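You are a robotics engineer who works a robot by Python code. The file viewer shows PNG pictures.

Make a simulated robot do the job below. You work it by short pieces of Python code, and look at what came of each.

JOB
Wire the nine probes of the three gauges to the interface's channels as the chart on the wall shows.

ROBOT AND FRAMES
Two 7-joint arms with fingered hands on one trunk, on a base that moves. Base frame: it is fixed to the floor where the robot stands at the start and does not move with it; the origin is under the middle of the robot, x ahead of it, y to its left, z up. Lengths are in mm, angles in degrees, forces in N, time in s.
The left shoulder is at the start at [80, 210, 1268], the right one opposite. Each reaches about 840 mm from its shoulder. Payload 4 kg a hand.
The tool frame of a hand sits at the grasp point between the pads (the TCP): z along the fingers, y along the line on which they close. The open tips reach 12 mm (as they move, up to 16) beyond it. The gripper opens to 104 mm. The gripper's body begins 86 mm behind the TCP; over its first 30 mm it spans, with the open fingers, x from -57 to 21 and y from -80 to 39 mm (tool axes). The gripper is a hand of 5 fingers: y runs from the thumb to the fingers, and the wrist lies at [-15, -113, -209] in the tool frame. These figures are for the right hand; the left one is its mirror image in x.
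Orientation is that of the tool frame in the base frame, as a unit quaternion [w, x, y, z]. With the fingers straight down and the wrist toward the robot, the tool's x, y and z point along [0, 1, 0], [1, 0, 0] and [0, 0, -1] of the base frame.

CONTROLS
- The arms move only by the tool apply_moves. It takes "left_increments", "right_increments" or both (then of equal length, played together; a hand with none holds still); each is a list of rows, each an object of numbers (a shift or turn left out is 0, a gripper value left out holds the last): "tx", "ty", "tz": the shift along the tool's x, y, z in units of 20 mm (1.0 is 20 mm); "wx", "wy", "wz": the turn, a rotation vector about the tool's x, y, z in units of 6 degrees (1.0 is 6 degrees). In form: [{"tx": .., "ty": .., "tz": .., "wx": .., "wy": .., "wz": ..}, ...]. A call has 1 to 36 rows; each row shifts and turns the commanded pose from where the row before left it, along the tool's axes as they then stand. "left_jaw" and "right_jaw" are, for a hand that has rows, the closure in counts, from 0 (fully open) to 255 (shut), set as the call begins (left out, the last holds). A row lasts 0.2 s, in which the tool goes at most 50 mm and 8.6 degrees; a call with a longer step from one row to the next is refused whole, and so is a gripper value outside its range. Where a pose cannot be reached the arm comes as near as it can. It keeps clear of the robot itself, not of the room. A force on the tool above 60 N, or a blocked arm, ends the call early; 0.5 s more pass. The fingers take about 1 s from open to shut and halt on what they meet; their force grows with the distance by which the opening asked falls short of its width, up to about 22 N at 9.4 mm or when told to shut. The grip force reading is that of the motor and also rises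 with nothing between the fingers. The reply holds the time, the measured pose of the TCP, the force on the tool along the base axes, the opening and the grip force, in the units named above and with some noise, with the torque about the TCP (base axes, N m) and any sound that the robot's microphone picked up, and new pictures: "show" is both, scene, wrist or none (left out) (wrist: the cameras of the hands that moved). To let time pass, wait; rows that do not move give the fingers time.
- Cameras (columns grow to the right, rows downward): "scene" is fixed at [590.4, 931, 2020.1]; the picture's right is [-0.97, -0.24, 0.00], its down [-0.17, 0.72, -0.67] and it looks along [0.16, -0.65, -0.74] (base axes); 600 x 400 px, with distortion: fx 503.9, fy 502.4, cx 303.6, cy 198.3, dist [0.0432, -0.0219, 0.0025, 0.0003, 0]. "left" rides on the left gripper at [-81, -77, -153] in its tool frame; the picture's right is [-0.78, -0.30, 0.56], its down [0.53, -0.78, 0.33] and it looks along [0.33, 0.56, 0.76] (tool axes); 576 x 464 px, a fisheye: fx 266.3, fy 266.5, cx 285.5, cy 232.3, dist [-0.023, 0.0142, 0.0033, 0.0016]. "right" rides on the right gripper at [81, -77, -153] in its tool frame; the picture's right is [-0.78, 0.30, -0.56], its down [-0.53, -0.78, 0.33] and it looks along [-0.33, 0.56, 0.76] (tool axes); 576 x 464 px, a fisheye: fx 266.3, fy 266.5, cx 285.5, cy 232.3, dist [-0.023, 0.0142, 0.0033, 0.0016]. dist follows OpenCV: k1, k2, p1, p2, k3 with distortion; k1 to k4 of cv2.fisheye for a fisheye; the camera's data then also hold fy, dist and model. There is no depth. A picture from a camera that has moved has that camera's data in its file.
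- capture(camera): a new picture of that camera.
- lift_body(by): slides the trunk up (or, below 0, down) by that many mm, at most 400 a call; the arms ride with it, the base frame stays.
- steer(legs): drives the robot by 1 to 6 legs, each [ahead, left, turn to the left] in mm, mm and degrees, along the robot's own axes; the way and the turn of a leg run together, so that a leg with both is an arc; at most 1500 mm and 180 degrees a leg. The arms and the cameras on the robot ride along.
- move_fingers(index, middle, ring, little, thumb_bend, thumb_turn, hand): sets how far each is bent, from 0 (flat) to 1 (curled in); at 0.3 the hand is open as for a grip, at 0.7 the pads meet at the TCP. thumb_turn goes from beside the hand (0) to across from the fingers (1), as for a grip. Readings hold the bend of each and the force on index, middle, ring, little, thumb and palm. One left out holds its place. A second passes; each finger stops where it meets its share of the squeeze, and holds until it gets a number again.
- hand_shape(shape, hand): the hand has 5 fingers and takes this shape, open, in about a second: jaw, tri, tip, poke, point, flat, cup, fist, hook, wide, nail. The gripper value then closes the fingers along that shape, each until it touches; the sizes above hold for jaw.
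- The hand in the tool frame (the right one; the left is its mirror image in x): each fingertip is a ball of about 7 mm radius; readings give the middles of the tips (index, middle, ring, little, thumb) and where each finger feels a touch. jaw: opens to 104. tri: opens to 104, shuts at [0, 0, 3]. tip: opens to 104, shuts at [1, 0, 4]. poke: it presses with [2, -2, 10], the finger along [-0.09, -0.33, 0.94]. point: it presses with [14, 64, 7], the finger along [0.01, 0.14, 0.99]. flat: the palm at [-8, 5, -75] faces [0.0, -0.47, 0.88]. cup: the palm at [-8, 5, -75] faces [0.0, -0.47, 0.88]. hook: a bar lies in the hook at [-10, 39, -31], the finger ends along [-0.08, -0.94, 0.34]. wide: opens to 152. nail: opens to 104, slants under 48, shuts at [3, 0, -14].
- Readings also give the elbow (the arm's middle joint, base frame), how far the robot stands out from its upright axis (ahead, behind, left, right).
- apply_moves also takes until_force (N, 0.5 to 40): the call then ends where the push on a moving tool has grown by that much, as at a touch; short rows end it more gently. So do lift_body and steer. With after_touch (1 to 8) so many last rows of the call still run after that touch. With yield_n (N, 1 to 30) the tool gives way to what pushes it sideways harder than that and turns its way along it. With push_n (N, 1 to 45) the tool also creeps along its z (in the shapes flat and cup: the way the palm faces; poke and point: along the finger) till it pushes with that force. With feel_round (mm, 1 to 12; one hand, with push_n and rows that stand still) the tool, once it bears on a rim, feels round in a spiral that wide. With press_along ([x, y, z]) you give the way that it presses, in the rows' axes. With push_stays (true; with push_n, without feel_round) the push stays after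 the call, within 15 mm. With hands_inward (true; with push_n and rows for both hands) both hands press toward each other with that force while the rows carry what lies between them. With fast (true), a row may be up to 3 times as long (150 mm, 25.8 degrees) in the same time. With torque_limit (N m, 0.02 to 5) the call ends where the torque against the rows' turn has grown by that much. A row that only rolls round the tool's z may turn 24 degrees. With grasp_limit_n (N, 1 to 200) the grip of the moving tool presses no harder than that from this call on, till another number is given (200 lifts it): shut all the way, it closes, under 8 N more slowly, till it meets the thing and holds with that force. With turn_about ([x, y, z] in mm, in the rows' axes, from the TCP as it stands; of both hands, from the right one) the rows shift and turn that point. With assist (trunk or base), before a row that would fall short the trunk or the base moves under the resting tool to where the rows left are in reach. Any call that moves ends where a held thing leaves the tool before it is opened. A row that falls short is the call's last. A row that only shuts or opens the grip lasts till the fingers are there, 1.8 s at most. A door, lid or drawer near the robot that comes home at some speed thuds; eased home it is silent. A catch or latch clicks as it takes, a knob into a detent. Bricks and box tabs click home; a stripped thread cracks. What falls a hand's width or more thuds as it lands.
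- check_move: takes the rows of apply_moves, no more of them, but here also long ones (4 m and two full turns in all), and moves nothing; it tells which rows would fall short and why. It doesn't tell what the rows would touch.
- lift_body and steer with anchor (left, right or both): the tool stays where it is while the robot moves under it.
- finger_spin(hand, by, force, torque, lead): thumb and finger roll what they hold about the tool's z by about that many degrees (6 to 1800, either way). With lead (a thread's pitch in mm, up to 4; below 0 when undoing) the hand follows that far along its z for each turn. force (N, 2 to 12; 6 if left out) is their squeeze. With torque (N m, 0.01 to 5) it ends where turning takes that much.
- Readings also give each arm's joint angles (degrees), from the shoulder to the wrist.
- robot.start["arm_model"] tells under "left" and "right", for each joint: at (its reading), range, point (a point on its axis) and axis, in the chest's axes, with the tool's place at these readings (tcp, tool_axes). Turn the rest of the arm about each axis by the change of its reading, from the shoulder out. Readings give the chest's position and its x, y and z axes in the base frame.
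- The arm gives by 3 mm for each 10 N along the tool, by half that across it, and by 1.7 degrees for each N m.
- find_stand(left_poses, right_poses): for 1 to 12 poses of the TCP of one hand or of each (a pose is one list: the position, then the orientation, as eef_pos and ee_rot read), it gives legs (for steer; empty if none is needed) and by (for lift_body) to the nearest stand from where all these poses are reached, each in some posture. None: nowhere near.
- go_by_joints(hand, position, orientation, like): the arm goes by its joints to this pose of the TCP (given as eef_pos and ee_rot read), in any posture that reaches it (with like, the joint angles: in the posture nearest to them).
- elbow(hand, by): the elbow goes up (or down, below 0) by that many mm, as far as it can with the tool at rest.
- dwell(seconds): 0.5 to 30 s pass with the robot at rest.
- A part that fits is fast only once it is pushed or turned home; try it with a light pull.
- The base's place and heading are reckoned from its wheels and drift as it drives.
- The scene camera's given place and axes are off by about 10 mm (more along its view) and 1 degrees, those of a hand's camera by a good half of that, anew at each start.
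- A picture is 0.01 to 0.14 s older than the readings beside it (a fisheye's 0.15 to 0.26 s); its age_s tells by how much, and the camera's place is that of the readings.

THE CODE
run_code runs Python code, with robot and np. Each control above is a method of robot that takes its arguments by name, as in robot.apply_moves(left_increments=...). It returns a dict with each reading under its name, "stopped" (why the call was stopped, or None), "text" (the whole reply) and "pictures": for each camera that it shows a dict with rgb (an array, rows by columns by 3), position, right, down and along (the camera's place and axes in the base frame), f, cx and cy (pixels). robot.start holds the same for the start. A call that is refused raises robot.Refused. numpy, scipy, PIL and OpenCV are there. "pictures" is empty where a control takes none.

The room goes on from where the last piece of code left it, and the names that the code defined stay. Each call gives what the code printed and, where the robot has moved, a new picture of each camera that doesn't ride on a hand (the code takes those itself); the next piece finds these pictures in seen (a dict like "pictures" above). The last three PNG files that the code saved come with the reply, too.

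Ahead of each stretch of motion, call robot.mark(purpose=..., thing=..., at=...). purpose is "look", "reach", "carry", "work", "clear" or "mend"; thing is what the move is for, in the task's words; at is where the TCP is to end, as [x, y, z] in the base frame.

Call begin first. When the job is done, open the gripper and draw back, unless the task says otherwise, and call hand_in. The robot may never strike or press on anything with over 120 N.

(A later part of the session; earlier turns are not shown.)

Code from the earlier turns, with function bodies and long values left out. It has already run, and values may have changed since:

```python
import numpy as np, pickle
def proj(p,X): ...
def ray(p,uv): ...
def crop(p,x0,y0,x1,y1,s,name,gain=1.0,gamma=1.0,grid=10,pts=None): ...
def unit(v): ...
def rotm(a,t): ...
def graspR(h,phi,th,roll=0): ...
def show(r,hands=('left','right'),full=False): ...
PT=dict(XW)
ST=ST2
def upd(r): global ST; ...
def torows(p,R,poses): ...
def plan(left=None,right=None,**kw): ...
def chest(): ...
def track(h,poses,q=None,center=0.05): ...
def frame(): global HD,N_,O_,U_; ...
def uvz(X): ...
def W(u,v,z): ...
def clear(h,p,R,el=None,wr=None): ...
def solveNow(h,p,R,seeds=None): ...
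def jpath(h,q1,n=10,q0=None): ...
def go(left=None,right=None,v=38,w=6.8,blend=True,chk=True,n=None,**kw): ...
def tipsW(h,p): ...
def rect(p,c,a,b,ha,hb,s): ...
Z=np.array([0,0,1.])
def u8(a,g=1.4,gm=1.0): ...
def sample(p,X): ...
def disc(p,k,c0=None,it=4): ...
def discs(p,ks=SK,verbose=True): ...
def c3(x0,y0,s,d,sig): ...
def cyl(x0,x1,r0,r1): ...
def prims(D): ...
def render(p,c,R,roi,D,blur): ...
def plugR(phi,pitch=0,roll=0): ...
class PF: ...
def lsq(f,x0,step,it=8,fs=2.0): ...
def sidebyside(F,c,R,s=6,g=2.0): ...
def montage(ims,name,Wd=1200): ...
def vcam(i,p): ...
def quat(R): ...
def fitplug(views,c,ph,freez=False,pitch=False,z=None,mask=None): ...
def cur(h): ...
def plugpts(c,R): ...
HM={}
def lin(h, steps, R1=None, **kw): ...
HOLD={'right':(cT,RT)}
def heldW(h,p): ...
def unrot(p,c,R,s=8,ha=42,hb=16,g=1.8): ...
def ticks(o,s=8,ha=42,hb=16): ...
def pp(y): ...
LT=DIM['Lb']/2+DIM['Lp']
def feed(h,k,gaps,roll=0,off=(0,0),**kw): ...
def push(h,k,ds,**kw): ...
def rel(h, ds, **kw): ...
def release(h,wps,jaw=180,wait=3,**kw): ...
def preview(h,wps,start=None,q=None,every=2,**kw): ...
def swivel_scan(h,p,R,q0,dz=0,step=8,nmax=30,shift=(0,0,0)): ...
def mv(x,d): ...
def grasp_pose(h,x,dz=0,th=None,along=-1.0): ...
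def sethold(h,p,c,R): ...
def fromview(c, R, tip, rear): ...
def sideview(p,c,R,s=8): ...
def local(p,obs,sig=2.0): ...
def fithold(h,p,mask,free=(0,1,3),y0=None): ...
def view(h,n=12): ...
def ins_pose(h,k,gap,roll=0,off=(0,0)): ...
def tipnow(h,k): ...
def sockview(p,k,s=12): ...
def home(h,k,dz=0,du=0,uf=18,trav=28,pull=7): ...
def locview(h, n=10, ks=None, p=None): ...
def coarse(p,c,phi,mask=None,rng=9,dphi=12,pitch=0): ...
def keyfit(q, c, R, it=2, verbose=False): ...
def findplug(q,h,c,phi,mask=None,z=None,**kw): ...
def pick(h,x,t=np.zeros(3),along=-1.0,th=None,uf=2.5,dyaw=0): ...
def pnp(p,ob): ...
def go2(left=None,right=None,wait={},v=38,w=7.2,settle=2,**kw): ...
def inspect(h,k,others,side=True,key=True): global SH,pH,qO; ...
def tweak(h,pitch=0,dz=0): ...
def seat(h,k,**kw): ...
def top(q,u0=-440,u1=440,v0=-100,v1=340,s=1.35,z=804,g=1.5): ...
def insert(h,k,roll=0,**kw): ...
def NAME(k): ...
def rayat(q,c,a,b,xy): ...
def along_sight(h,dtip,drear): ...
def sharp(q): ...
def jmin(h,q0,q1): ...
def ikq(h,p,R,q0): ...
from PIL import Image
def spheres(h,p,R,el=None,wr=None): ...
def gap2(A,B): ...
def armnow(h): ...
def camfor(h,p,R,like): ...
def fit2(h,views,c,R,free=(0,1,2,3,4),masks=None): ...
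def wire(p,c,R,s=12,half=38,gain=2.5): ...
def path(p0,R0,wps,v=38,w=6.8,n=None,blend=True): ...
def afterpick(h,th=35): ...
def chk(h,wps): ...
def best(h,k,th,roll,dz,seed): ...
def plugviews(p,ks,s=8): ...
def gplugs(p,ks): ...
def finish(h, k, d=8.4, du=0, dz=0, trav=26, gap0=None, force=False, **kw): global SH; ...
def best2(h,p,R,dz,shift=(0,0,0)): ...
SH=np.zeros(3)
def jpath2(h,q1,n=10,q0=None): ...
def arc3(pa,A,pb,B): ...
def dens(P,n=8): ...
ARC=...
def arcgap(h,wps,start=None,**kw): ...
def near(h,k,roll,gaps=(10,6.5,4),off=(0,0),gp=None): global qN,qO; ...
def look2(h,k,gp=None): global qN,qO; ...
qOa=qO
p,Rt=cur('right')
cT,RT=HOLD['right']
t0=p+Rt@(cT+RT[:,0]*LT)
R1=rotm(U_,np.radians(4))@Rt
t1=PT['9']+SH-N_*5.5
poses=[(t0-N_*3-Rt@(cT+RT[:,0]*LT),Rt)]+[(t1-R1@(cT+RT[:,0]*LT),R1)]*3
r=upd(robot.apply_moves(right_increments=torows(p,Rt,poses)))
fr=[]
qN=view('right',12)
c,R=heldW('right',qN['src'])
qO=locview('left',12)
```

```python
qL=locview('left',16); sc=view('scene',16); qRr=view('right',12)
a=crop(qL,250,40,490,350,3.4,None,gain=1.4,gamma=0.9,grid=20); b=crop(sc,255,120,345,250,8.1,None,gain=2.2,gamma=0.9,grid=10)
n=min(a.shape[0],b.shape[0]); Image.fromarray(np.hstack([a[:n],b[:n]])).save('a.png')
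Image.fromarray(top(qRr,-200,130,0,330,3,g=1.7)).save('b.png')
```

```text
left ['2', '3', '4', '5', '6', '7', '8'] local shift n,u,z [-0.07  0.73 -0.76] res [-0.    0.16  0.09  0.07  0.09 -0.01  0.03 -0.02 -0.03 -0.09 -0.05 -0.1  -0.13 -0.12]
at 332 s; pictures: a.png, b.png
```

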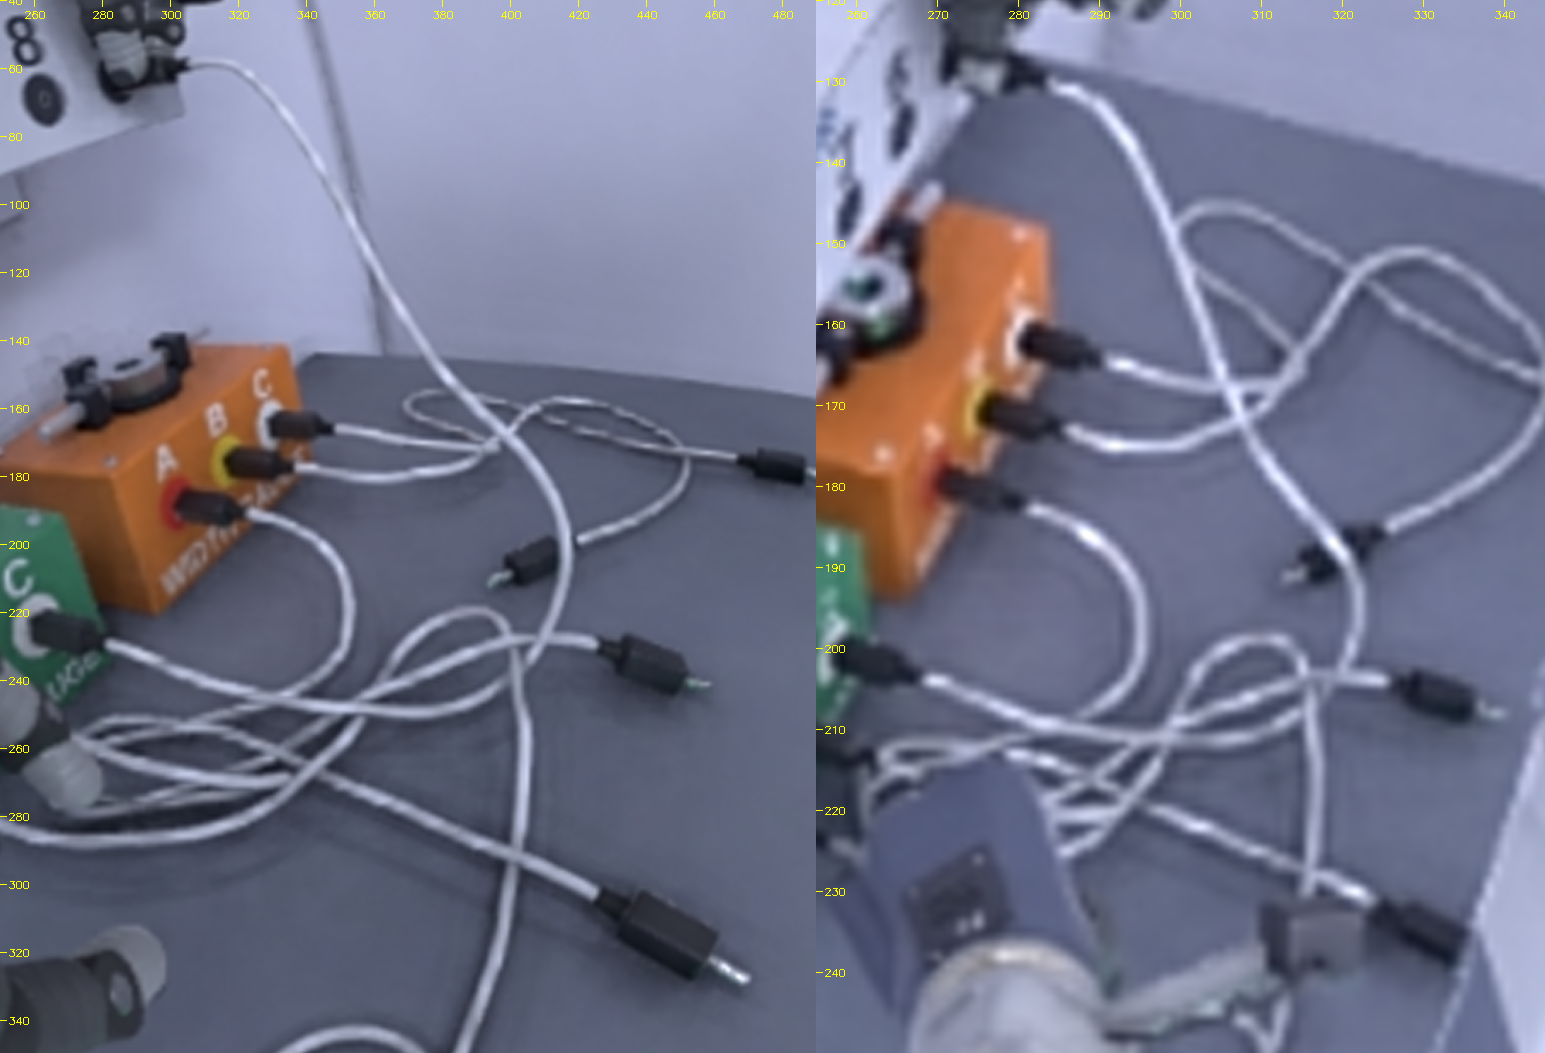

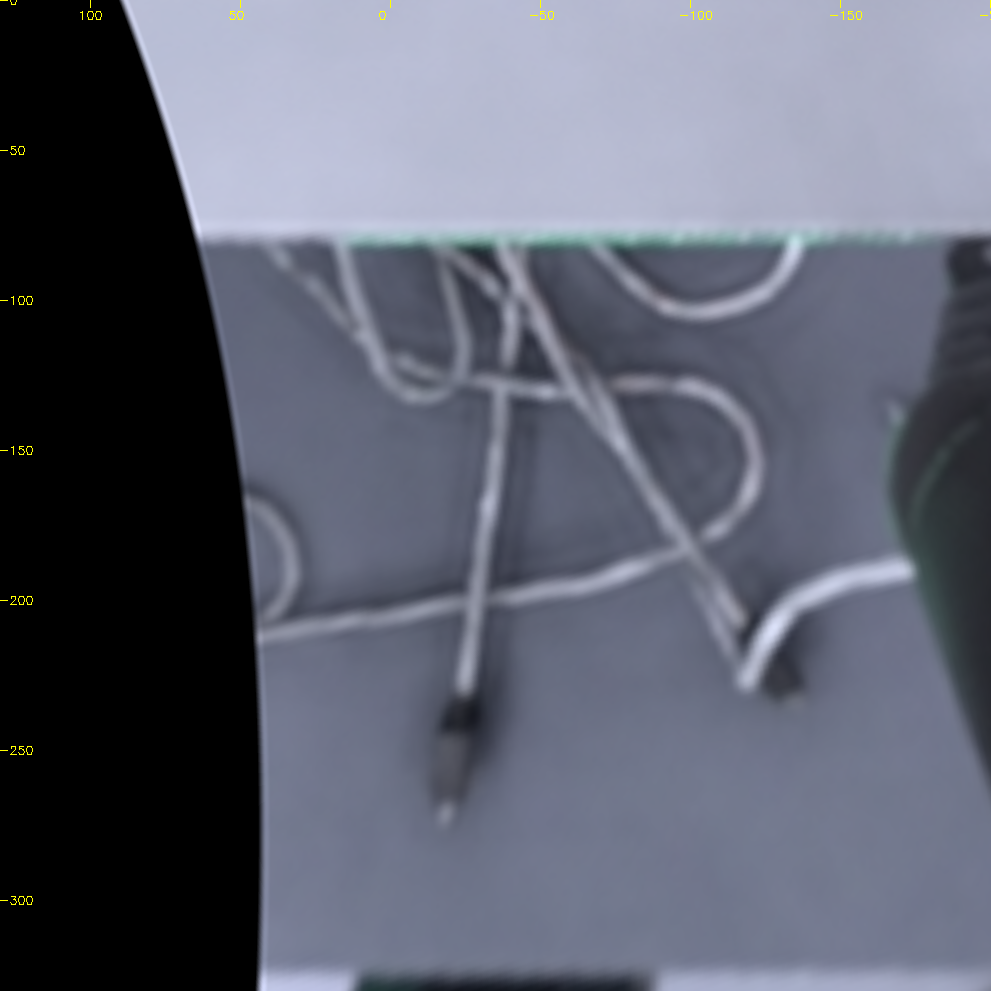

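```python
Bs=[(284,130.5),(290.7,133.8),(298,146),(303.6,160.7),(309.8,175.6),(319,186.7),(322,195.3),(320.3,203.3),(313.5,209.5),(300,211.4),(282.7,209),(268.5,204)]
As=[(317.6,59),(338,82.6),(353,104.7),(367.6,132.6),(391,159),(410,179.7),(416.8,200),(411.8,223.8),(397,241.5),(367.6,249.4),(323.5,244.4)]
M3arc=[]
for i,a in enumerate(As): M3arc.append(arc3(qL,[a],sc,Bs[max(0,i-1):i+3])[0])
def tri2(*pairs):
    A=np.zeros((3,3)); b=np.zeros(3)
    for p,uv in pairs:
        d=ray(p,uv)[0]; M=(np.eye(3)-np.outer(d,d))*(p['f']/np.linalg.norm(p['position']-W(0,150,850)))**2; A+=M; b+=M@p['position']
    return np.linalg.solve(A,b)
for nm,a,b in (('M5 tip',(458.5,241),(339.8,208.2)),('M5 rear',(425.3,229.4),(325.8,204)),('M4 tip',(470,328.2),None),('M4 rear',(425.6,303),(323.5,231.7))):
    if b: print(nm,uvz(tri2((qL,a),(sc,b))))
    d=ray(qL,a)[0]; print('   on table',uvz(qL['position']+d*(806-qL['position'][2])/d[2]))
Image.fromarray(crop(qRr,300,330,440,450,7,None,gain=1.6,gamma=0.9,grid=10)).save('a.png')
```

```text
(317.6, 59) [-174.   59. 1024.] 0.0
(338, 82.6) [-172.   80.  988.] -0.0
(353, 104.7) [-148.  107.  962.] -0.1
(367.6, 132.6) [-149.  119.  927.] -0.0
(391, 159) [-123.  155.  906.] -0.1
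(410, 179.7) [-100.  183.  896.] -0.0
(416.8, 200) [-115.  185.  864.] 3.1
(411.8, 223.8) [-149.  169.  803.] -0.0
(397, 241.5) [-98. 165. 812.] 0.1
(367.6, 249.4) [-83. 132. 802.] 0.2
(323.5, 244.4) [-60.  84. 816.] -0.0
M5 tip [[-131.34  237.49  806.27]]
   on table [[-131.56  237.58  806.  ]]
M5 rear [[-120.06  195.09  821.71]]
   on table [[-139.56  190.62  806.  ]]
   on table [[-16.77 275.56 806.  ]]
M4 rear [[  8.64 231.54 857.67]]
   on table [[-29.45 224.5  806.  ]]
at 332 s; pictures: a.png
```

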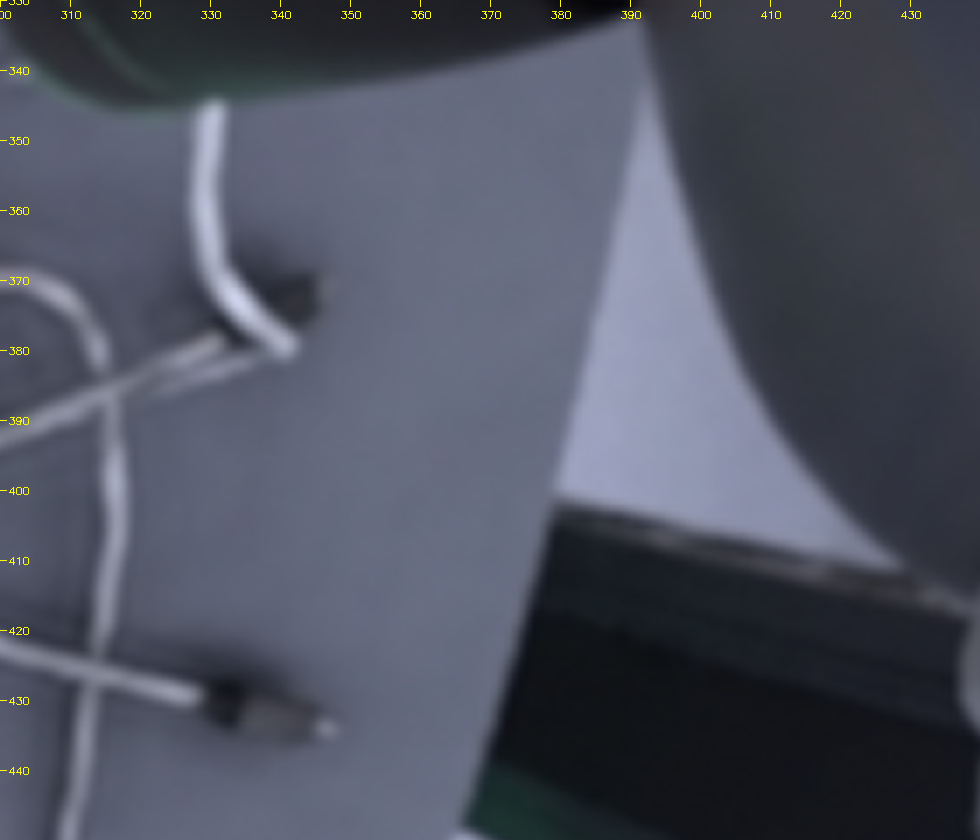

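```python
for nm,a,b in (('M5 rear',(425.3,229.4),(332,378)),('M4 tip',(470,328.2),(348,433.7)),('M4 rear',(425.6,303),(329,429.5))):
    print(nm,uvz(tri2((qL,a),(qRr,b))))
A=arc3(qL,[(367.6,132.6),(391,159),(410,179.7),(416.8,200)],qRr,[(331,335),(330.5,345),(329,358),(331,369),(337,375.5),(342,380)])
B=arc3(qL,[(411.8,223.8),(397,241.5),(367.6,249.4)],qRr,[(342,380),(332,382),(315,386),(300,393),(280,402)])
print(uvz(tri2((qL,(403,240)),(qRr,(315.5,386)))))
```

```text
M5 rear [[-118.41  195.9   823.34]]
M4 tip [[-19.03 275.75 802.43]]
M4 rear [[-26.03 225.59 811.25]]
(367.6, 132.6) [-133.  126.  932.] -0.7
(391, 159) [-128.  153.  904.] -0.0
(410, 179.7) [-122.  176.  884.] -0.0
(416.8, 200) [-157.  173.  836.] -0.1
(411.8, 223.8) [-109.  181.  835.] -0.2
(397, 241.5) [-94. 167. 816.] -0.1
(367.6, 249.4) [-72. 138. 814.] -0.2
[[-99.18 173.68 816.57]]
at 332 s; pictures: none, as the robot has not moved
```

```python
ARC['M3']=dens([W(-42,40,842),W(-60,100,820),W(-72,138,814),W(-96,170,817),W(-110,185,840),W(-118,187,865),W(-122,176,884),W(-128,153,904),W(-133,126,932),W(-155,100,970),W(-174,59,1024),W(-176,37,1029)])
tp,tR=cur('right')
pw,Rw=W(-300,235,895),graspR('right',160,12,-12)
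wr_=[(tp-N_*14-tR[:,2]*26,tR),(W(-250,120,1050),graspR('right',45,15,5)),(W(-295,200,965),graspR('right',110,12,-4)),(pw,Rw)]
print(chk('right',wr_+[(W(-312,249,808),graspR('right',170,12))]),arcgap('right',wr_)); qq=preview('right',wr_,every=3,w=7.8)
cam=camfor('right',pw,Rw,qRr['src']); print(uvz(cam['position']),proj(cam,np.array([PT['2']-N_*30,PT['4']-N_*30,PT['8']])))
rear=W(-118.4,195.9,823.3); tipw=W(-132.8,237.7,803.5); ax=unit(tipw-rear); c5=(rear+tipw)/2-ax*1.75; ph5=np.degrees(np.arctan2(ax[1],ax[0])); pit5=np.degrees(np.arcsin(ax[2])); print(uvz(c5),ph5,pit5,np.linalg.norm(tipw-rear))
Rg=graspR('left',ph5,3); hz=unit(ax*[1,1,0]); ph_=c5+hz*50+Z*28
wl=[(W(-30,245,885),graspR('left',-155,14,-8)),(ph_,Rg)]
print(arcgap('left',wl)); qq=preview('left',wl,every=3)
w5=[(c5+Z*5,Rg),(W(-172,375,840),Rg),(W(-110,335,930),graspR('left',-125,12)),(W(0,190,1020),graspR('left',-50,22,10)),(PT['4']-N_*41+Z*6,graspR('left',HD,25,15)),(PT['4']-N_*5+Z*6,graspR('left',HD,25,15))]
print(chk('left',wl+w5))
print(gap2(spheres('right',pw,Rw),spheres('left',ph_,Rg)),gap2(spheres('right',pw,Rw),spheres('left',*w5[1])))
```

```text
every row is in reach {'L1': 304, 'L2': 436, 'M3': 20}
[-180.   26. 1054.] [  -6.   22.  -12.   93.  -30. -112.  104.] 0.0 [ 640.  -84. 1125.] (19, 'iface', 0)
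[-198.   70. 1061.] [  -4.    8.   -8.  111.  -30. -103.   82.] 0.0 [ 568.  -82. 1111.] (55, 'iface', 1)
[-232.  101. 1055.] [  5.  -5.  -1. 121. -15. -85.  51.] 0.0 [ 502.  -68. 1114.] (78, 'iface', 1)
[-257.  131. 1046.] [ 13. -11.  12. 123.  11. -77.  13.] 0.0 [ 474.  -47. 1121.] (103, 'iface', 1)
[-277.  161. 1019.] [ 16. -12.  25. 116.  35. -79. -26.] 0.0 [ 474.  -37. 1122.] (131, 'iface', 1)
[-291.  188.  983.] [ 15.  -7.  37. 104.  45. -91. -59.] 0.0 [ 501.  -45. 1115.] (93, 'switch', 14)
[-296.  209.  951.] [  17.    2.   43.   91.   41. -106.  -87.] 0.0 [ 546.  -63. 1111.] (52, 'switch', 14)
[-299.  226.  920.] [  80.   10.  -29.   75.   45. -111. -104.] 0.0 [ 538. -113. 1113.] (23, 'switch', 14)
[-300.  235.  895.] [  77.   17.  -34.   63.   45. -113. -117.] 0.0 [ 542. -149. 1119.] (29, 'rwall', 14)
every row is in reach
[[-395.37  305.8  1041.58]] [[405.63  81.75]
 [423.03  96.56]
 [484.31 157.99]]
[[-125.08  215.29  814.12]] -167.9841990122944 -24.125401763568846 48.44213042383658
{'L1': 87, 'L2': 111, 'M3': 27}
[ 57. 157. 889.] [  74.   40. -137.   79.  -18.   13.   70.] 0.0 [ 669.  531. 1191.] (83, 'table', 0)
[-10. 234. 886.] [  51.   43. -140.   90.  -13.  -11.   71.] 0.0 [ 749.  496. 1203.] (78, 'table', 0)
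[-96. 262. 864.] [  13.   41. -124.   81.    4.  -27.   60.] 0.0 [ 803.  375. 1193.] (53, 'table', 0)
[-141.  263.  842.] [  -6.   40. -111.   69.   14.  -29.   50.] 0.0 [ 796.  313. 1185.] (30, 'table', 0)
every row is in reach
every row is in reach
88.94510123931363 121.47035187331832
at 332 s; pictures: scene
```

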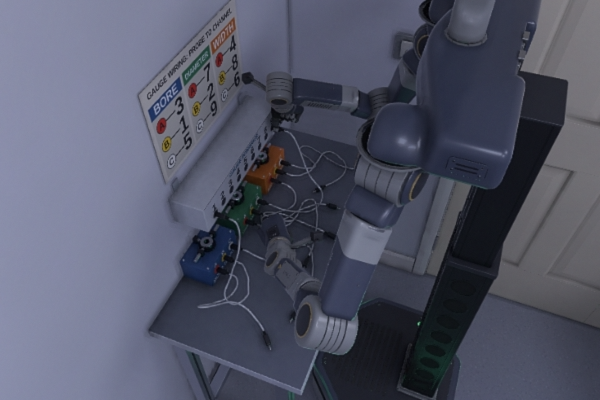

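```python
pw,Rw=W(-285,232,872),graspR('right',158,12,-3)
wr_=[(tp-N_*14-tR[:,2]*26,tR),(W(-245,120,1045),graspR('right',45,15,5)),(W(-278,200,950),graspR('right',108,12,0)),(pw,Rw)]
print(chk('right',wr_),arcgap('right',wr_)); qq=preview('right',wr_,every=3,w=7.8)
cam=camfor('right',pw,Rw,qRr['src']); print(uvz(cam['position']),proj(cam,np.array([PT['2']-N_*30,PT['4']-N_*30,PT['8']])))
print(gap2(spheres('right',pw,Rw),spheres('left',ph_,Rg)),gap2(spheres('right',pw,Rw),spheres('left',*w5[1])))
```

```text
every row is in reach {'L1': 304, 'L2': 435, 'M3': 20}
[-180.   26. 1053.] [  -6.   22.  -12.   93.  -30. -112.  104.] 0.0 [ 640.  -85. 1126.] (18, 'iface', 0)
[-197.   69. 1060.] [  -4.    8.   -9.  110.  -30. -103.   83.] 0.0 [ 569.  -82. 1111.] (54, 'iface', 1)
[-228.  100. 1052.] [  5.  -5.  -2. 120. -16. -85.  53.] 0.0 [ 502.  -68. 1114.] (76, 'iface', 1)
[-250.  129. 1040.] [ 12. -12.  10. 123.   8. -76.  16.] 0.0 [ 470.  -47. 1122.] (100, 'iface', 1)
[-264.  161. 1010.] [ 14. -14.  23. 117.  31. -77. -21.] 0.0 [ 464.  -37. 1125.] (126, 'iface', 1)
[-275.  189.  970.] [ 12. -11.  33. 105.  43. -86. -53.] 0.0 [ 480.  -43. 1120.] (116, 'switch', 14)
[-280.  209.  934.] [ 10.  -3.  41.  93.  41. -98. -80.] 0.0 [ 518.  -55. 1112.] (81, 'switch', 14)
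[-284.  224.  899.] [  14.    5.   42.   79.   29. -108. -105.] 0.0 [ 563.  -70. 1111.] (61, 'switch', 14)
[-285.  232.  872.] [  20.   10.   34.   69.   20. -110. -122.] 0.0 [ 584.  -85. 1113.] (61, 'table', 0)
every row is in reach
[[-354.39  299.8  1033.8 ]] [[430.05  45.37]
 [450.39  63.13]
 [519.19 139.31]]
71.34627038947876 114.644352403151
at 332 s; pictures: scene
```

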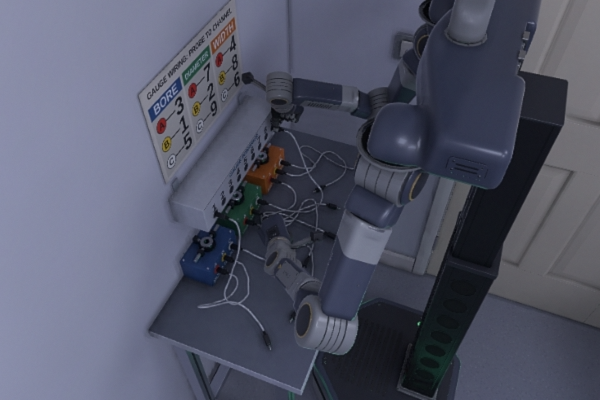

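```python
robot.mark(purpose='reach',thing='free plug of the WIDTH probe A lead',at=(c5+Z*5).tolist())
r=go2(left=wl,right=wr_,wait={'right':3,'left':14},w=7.8,settle=2,right_jaw=185)
q=view('left',12); qO=locview('right',12)
Image.fromarray(u8(q['rgb'],1.3,0.85)).resize((1152,928),Image.LANCZOS).save('b.png')
Image.fromarray(u8(qO['rgb'],1.5,0.85)).resize((1152,928),Image.LANCZOS).save('c.png')
R5_=plugR(ph5,pit5)
montage([ticks(unrot(q,c5,R5_,s=10,g=2.0),10),sideview(qO,c5,R5_,10),sideview(qL,c5,R5_,10)],'a.png')
```

```text
t 339.8 stopped None
left pos [713.3, -61.8, 840.4] F [0.1, -0.2, -1.1] w 30.4 gf 0.0 ff [0.0, 0.0, 0.0, 0.0, 0.1, 0.0] q [-11.1, 47.0, -119.5, 68.4, 9.8, -26.9, 67.8] elb [821.6, 285.4, 1212.2]
right pos [721.4, -205.2, 871.6] F [0.5, 0.0, 0.2] w 31.3 gf 0.0 ff [0.1, 0.0, 0.0, 0.0, 0.0, 0.0] q [37.5, 8.6, 12.3, 69.1, 25.2, -109.3, -119.0] elb [567.3, -91.9, 1113.1]
    [] rows 30
   err left [ 0.91 -1.39 -2.91] [-0.22 -0.14  0.03]
   err right [-2.24  0.37 -0.13] [ 0.1   0.41 -0.04]
right ['2', '3', '4', '5', '6', '7', '8'] local shift n,u,z [1.28 1.67 0.47] res [ 0.01 -0.04 -0.06 -0.03 -0.01 -0.04 -0.02 -0.03  0.01 -0.04  0.04  0.06 -0.01  0.09]
at 340 s; pictures: scene, b.png, c.png, a.png
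```

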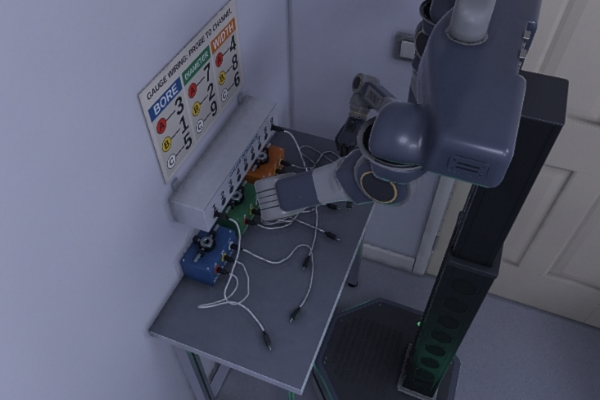

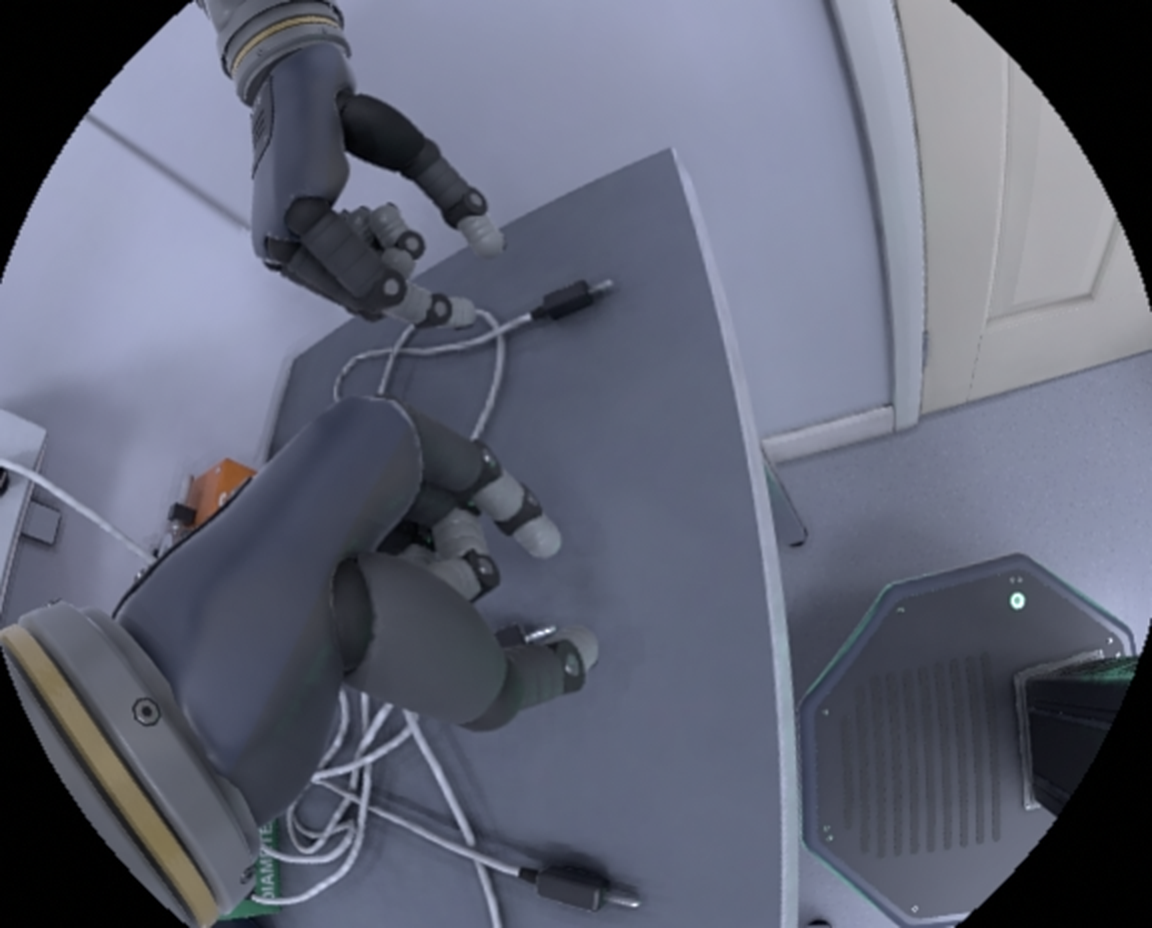

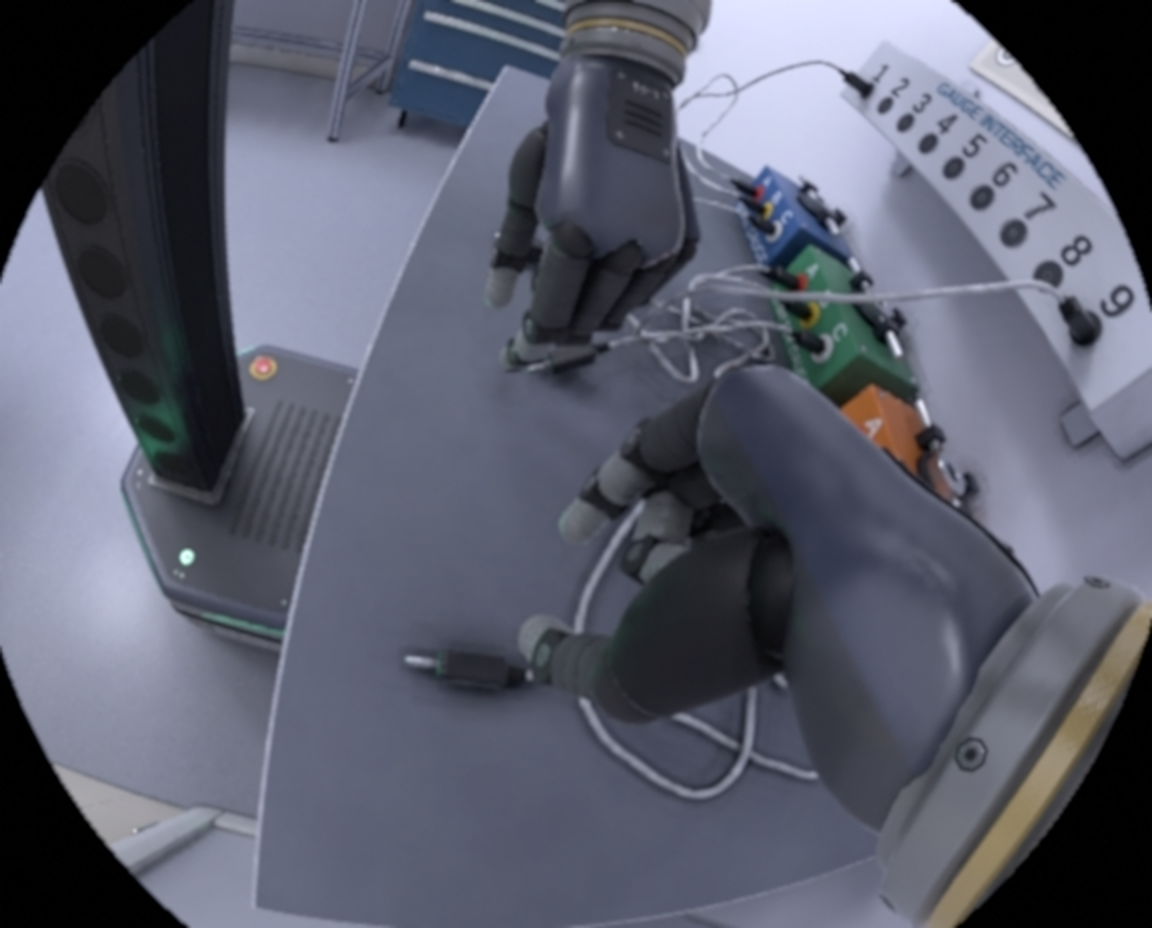

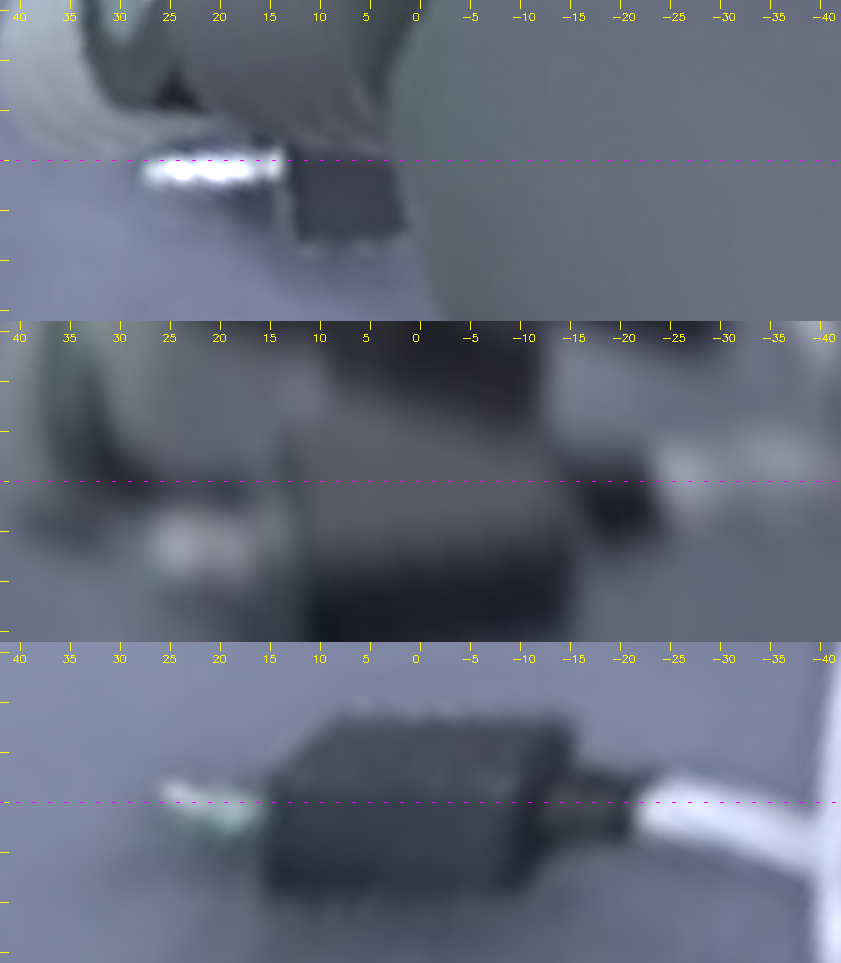

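```python
def tri3(*pairs):
    A=np.zeros((3,3)); b=np.zeros(3); Ms=[]
    for p,X in pairs:
        d=unit(X-p['position']); M=np.eye(3)-np.outer(d,d); A+=M; b+=M@X; Ms.append((M,X))
    Y=np.linalg.solve(A,b); print(uvz(Y)[0],'res',[round(np.linalg.norm(M@(Y-X)),1) for M,X in Ms]); return Y
def PT_(c,R,x,y=0,z=0): return c+R@np.array([x,y,z],float)
T5=tri3((q,PT_(c5,R5_,27.5,1.2)),(qO,PT_(c5,R5_,27,0,-6.5)),(qL,PT_(c5,R5_,26,0,0.5)))
T5b=tri3((q,PT_(c5,R5_,27.5,1.2)),(qO,PT_(c5,R5_,27,0,-6.5)))
Q5=tri3((qO,PT_(c5,R5_,-23.5,0,-0.3)),(qL,PT_(c5,R5_,-22,0,0)),(qRr,W(-118.4,195.9,823.3)))
uv=proj(qO,c5)[0]; crop(qO,uv[0]-45,uv[1]-40,uv[0]+65,uv[1]+30,10,'a.png',gain=2.0,gamma=0.85,pts=proj(qO,np.array([tipw,rear,c5])))
```

```text
[-135.41  237.42  801.16] res [np.float64(0.7), np.float64(0.6), np.float64(0.6)]
[-134.89  236.81  799.98] res [np.float64(0.0), np.float64(0.0)]
[-118.4   195.73  823.55] res [np.float64(0.7), np.float64(0.7), np.float64(0.0)]
at 340 s; pictures: a.png
```

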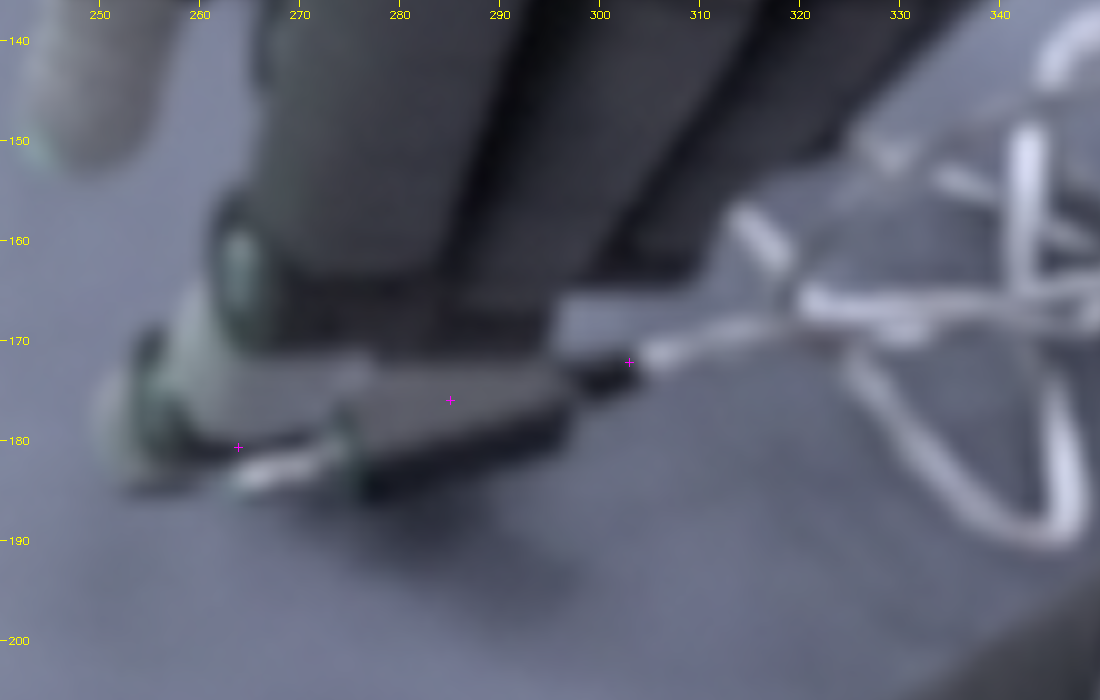

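```python
def pick3(h,T,Q,th_abs,along=-2.0,deep=5.0,t=np.zeros(3),via=(),dyaw=0,uf=4):
    ax=unit(T-Q); c=(T+Q)/2-ax*1.75+t; ph=np.degrees(np.arctan2(ax[1],ax[0])); pit=np.degrees(np.arcsin(ax[2])); hz=unit(ax*[1,1,0])
    R=graspR(h,ph+dyaw,th_abs); gp=c+along*ax-R@np.array([0,-0.6,deep]); print('plug',uvz(c)[0],ph,pit,'tcp z',gp[2])
    steps=[gp+hz*a+Z*b for a,b in via]+[gp,gp]
    r=lin(h,steps,R,until_force=uf)
    if r['stopped'] and np.linalg.norm(cur(h)[0]-gp)>3: return None
    r=upd(robot.apply_moves(**{h+'_increments':[{}]*7,h+'_jaw':255})); show(r,[h]); print('   touch',r.get(h+'_touch'),r[h+'_fingertips'])
    p=view(h); sethold(h,p['src'],c,plugR(ph,pit)); c,R=fithold(h,p,HM[h+'C']); sethold(h,p['src'],c,R)
    return ticks(unrot(p,c,R,s=10),10)
im=pick3('left',W(-135.4,237.4,801.6),W(-118.4,195.7,823.5),2,via=[(44,16),(36,9),(28,4),(20,1.5),(13,0.5),(7,0),(3,0)])
qO=locview('right',12)
if im is not None:
    c,R=heldW('left',view('left',1)['src']); montage([im,sideview(qO,c,R,10)],'a.png')
uv=proj(qO,c5)[0]; crop(qO,uv[0]-55,uv[1]-70,uv[0]+125,uv[1]+50,6,'b.png',gain=2.0,gamma=0.85)
```

```text
plug [-126.31  215.09  813.32] -164.8134681229041 -25.934570526592047 tcp z 819.1869959147107
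t 342.6 stopped None
left pos [764.1, -51.1, 822.2] F [0.1, 0.7, -0.3] w 30.4 gf 0.1 ff [0.1, 0.1, 0.1, 0.1, 0.1, 0.1] q [-8.5, 47.1, -119.9, 62.3, 11.2, -21.9, 66.5] elb [823.4, 292.5, 1214.6]
   tcp [762.21 -51.11 822.65] last aim [763.04 -50.22 819.19]
t 345.5 stopped None
left pos [762.9, -51.4, 823.8] F [-0.5, -1.7, 5.1] w 0.0 gf 5.3 ff [0.0, 0.1, 0.1, 0.0, 0.0, 0.0] q [-8.6, 47.6, -120.0, 62.8, 11.8, -22.1, 66.5] elb [823.0, 295.8, 1218.7]
   touch None [[-3.1, -2.3, 1.7], [8.0, -3.2, -56.3], [25.5, -5.4, -63.5], [36.3, -6.4, -69.1], [4.1, -5.2, 1.3]]
hold [-0.01 -0.86 12.55] [-0.88 -0.    0.47]
hold change [-4.8   0.74  0.   -3.9   0.    0.  ]
hold [ 4.22 -0.11 10.3 ] [-0.88 -0.07  0.47]
right ['2', '3', '4', '5', '6', '7', '8'] local shift n,u,z [2.06 0.39 0.6 ] res [ 0.02 -0.06 -0.07  0.    0.02 -0.05 -0.01 -0.04  0.05 -0.05  0.02  0.04 -0.07  0.11]
at 346 s; pictures: scene, a.png, b.png
```

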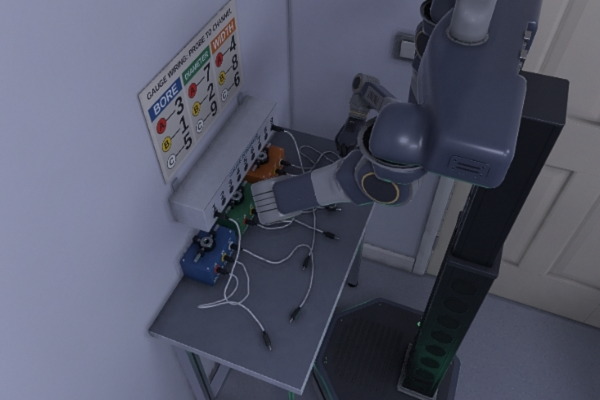

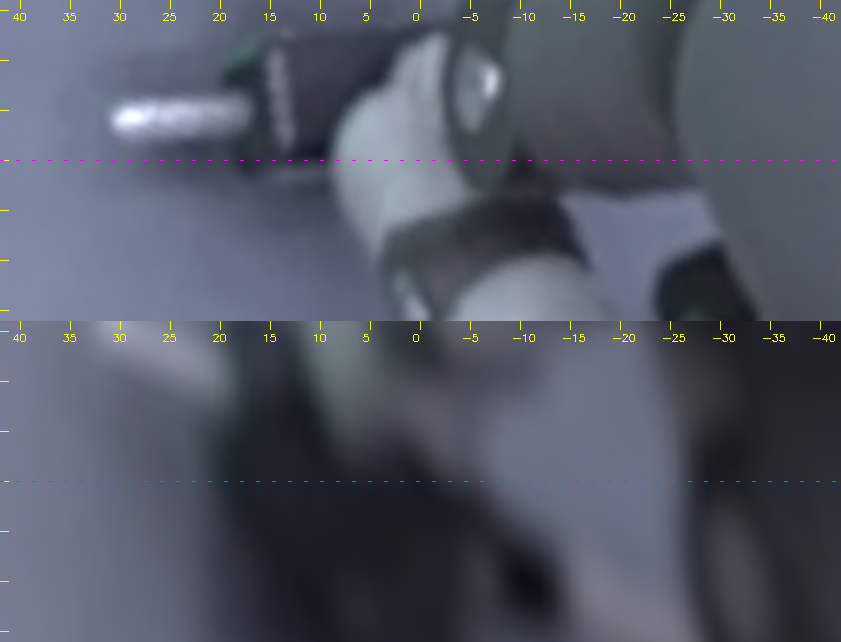

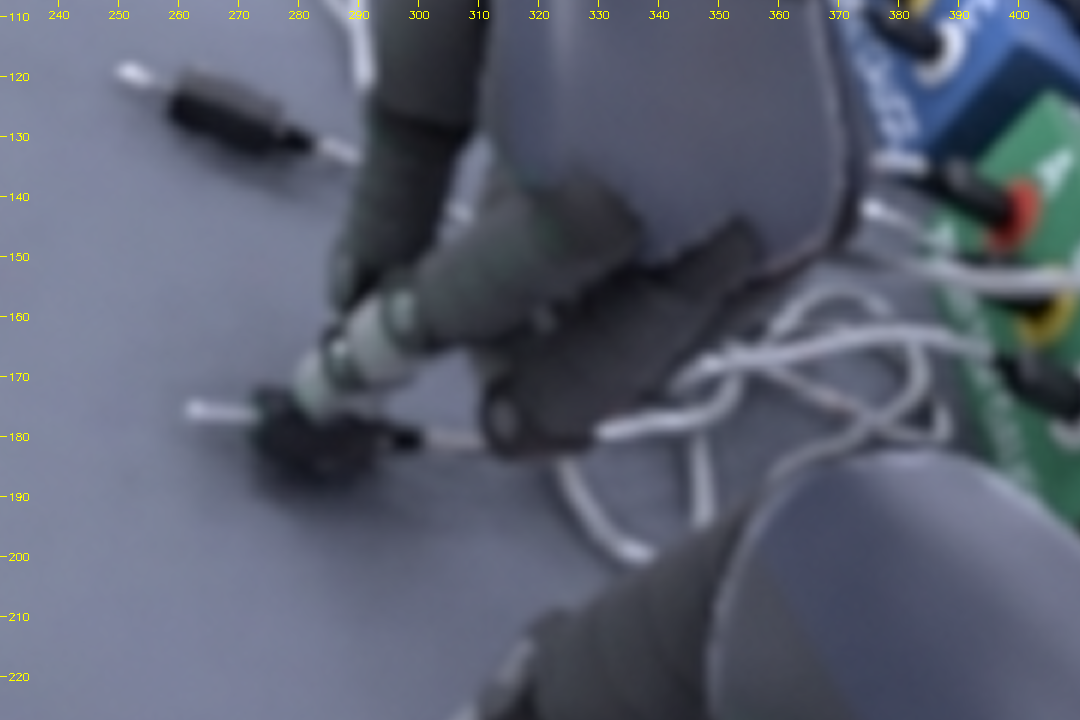

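```python
tp,tR=cur('left'); R1=graspR('left',-165,16)
robot.mark(purpose='mend',thing='grip the WIDTH probe A plug anew',at=(tp-Z*10).tolist())
r=go2(left=[(tp+Z*7,R1)],wait={'left':1},w=6,settle=3,left_jaw=185)
q=view('left',12); qO=locview('right',12); print(r['left_finger forces'],r['left_force'])
x,im=findplug(q,'left',W(-126,216,806),-165,HM['left'])
montage([im,sideview(qO,x[:3],plugR(x[3]),10)],'a.png')
uv=proj(qO,c5)[0]; crop(qO,uv[0]-55,uv[1]-70,uv[0]+125,uv[1]+50,6,'b.png',gain=2.0,gamma=0.85)
```

```text
t 349.6 stopped None
left pos [763.3, -50.4, 829.2] F [-0.2, -0.6, 0.5] w 28.1 gf 0.1 ff [0.0, 0.1, 0.0, 0.0, 0.1, 0.0] q [-10.3, 54.8, -130.1, 57.6, 29.7, -1.8, 68.6] elb [843.0, 277.0, 1247.1]
    [] rows 8
   err left [ 1.54  0.31 -4.57] [ 0.05 -0.23 -0.19]
right ['2', '3', '4', '5', '6', '7', '8'] local shift n,u,z [2.11 0.46 0.63] res [ 0.03 -0.07  0.03 -0.06 -0.05 -0.04 -0.03 -0.05  0.03 -0.03  0.04  0.04 -0.09  0.13]
[0.0, 0.1, 0.0, 0.0, 0.1, 0.0] [-0.2, -0.6, 0.5]
  span front-rear 39.0
plug [ 763.88  -49.51  806.   -171.33] [-125.32  212.3   806.  ]
at 350 s; pictures: scene, a.png, b.png
```

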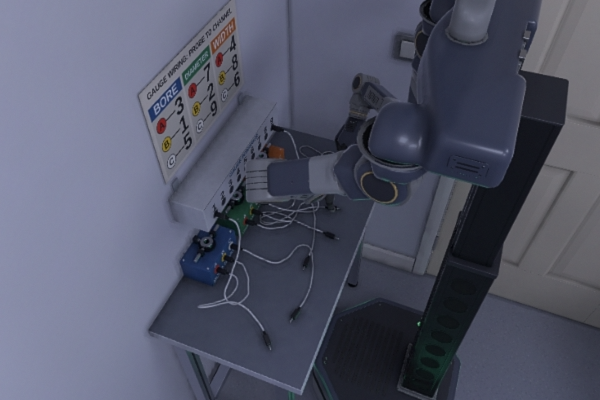

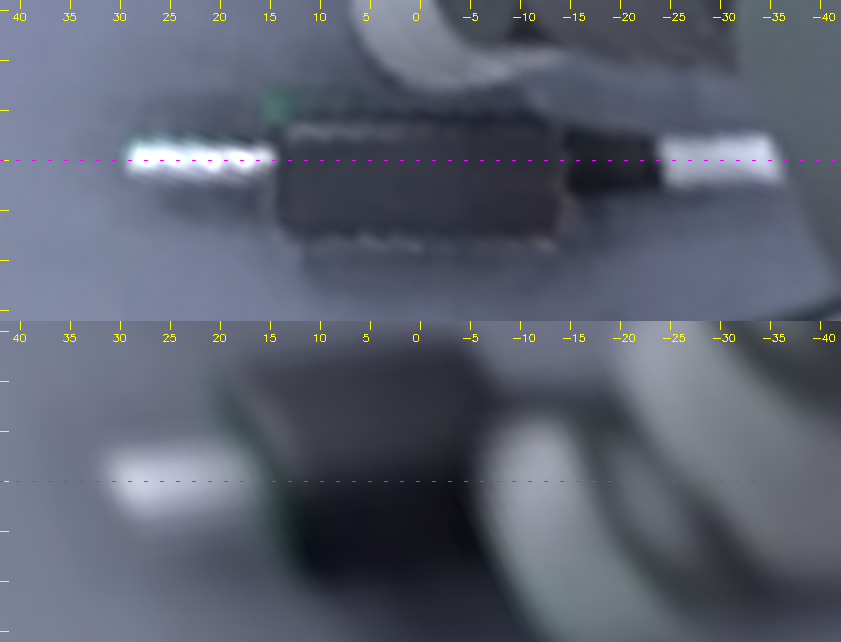

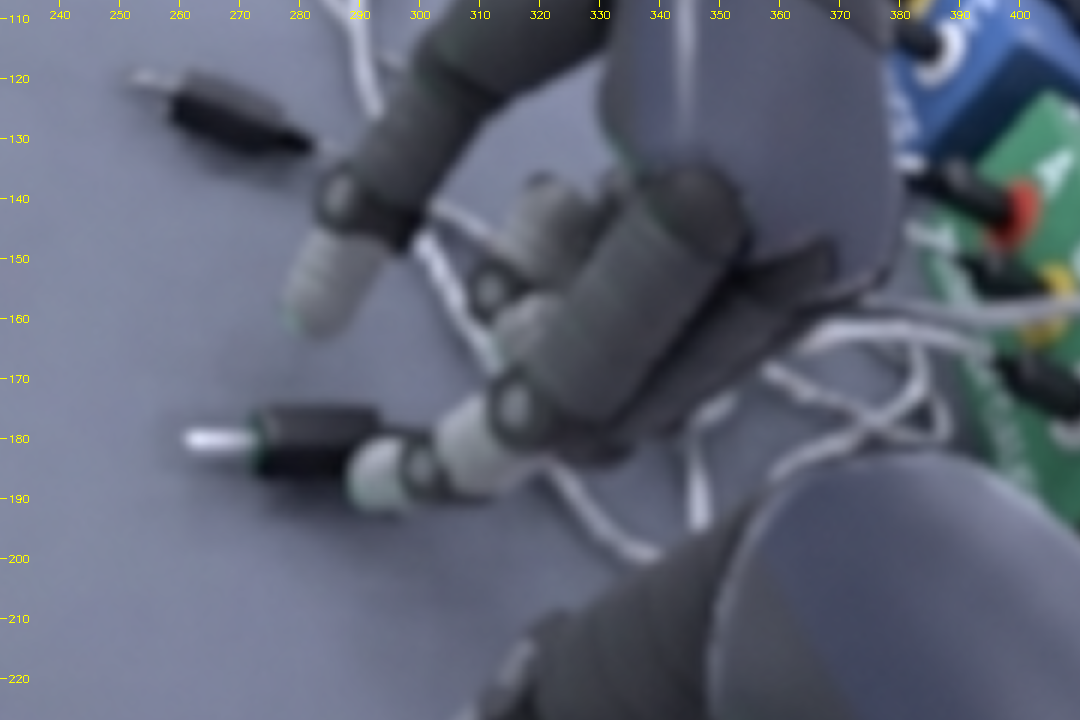

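```python
r=pick('left',x,np.zeros(3),th=16,along=-1.5)
if r is not None:
    im=afterpick('left',16); print(ST['left_fingertips']); qO=locview('right',12); c,R=heldW('left',view('left',1)['src']); montage([im,sideview(qO,c,R,10)],'a.png')
```

```text
t 351.7 stopped stopped in row 7 (left hand): the force on the tool changed by as much as was asked; the commanded pose now lies on the row's line, as far along as the tool got
left pos [767.6, -48.4, 812.2] F [1.2, -0.7, 1.2] w 28.2 gf 0.0 ff [0.1, 0.0, 0.1, 0.0, 0.1, 0.0] q [-17.5, 56.8, -137.9, 49.2, 32.4, 8.9, 72.8] elb [841.1, 243.0, 1261.7]
   tcp [767.67 -49.9  813.29] last aim [766.92 -49.55 807.12]
   touch height over aim 1.1687472999976762
t 354.3 stopped None
left pos [767.3, -49.1, 813.3] F [-0.3, -0.3, 1.6] w 3.1 gf 21.6 ff [23.1, 0.0, 0.0, 0.0, 23.2, 0.1] q [-17.4, 56.7, -137.9, 49.3, 32.3, 9.0, 72.7] elb [837.4, 241.4, 1259.2]
   touch [[-1.6, 4.9, 4.2], None, None, None, [0.4, -8.1, 3.9]] tcp [766.74 -48.35 813.85]
hold [-1.96 -1.14  7.4 ] [-0.96 -0.07  0.28]
[[-0.7, 8.0, 3.9], [7.9, -3.4, -59.8], [25.3, -5.1, -65.2], [36.1, -6.4, -70.1], [0.0, -13.7, 3.1]]
right ['2', '3', '4', '5', '6', '7', '8'] local shift n,u,z [2.07 0.65 0.68] res [ 0.05 -0.06  0.04 -0.04  0.02 -0.05 -0.14 -0.06 -0.01 -0.04  0.07  0.05 -0.06  0.15]
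at 354 s; pictures: scene, a.png
```

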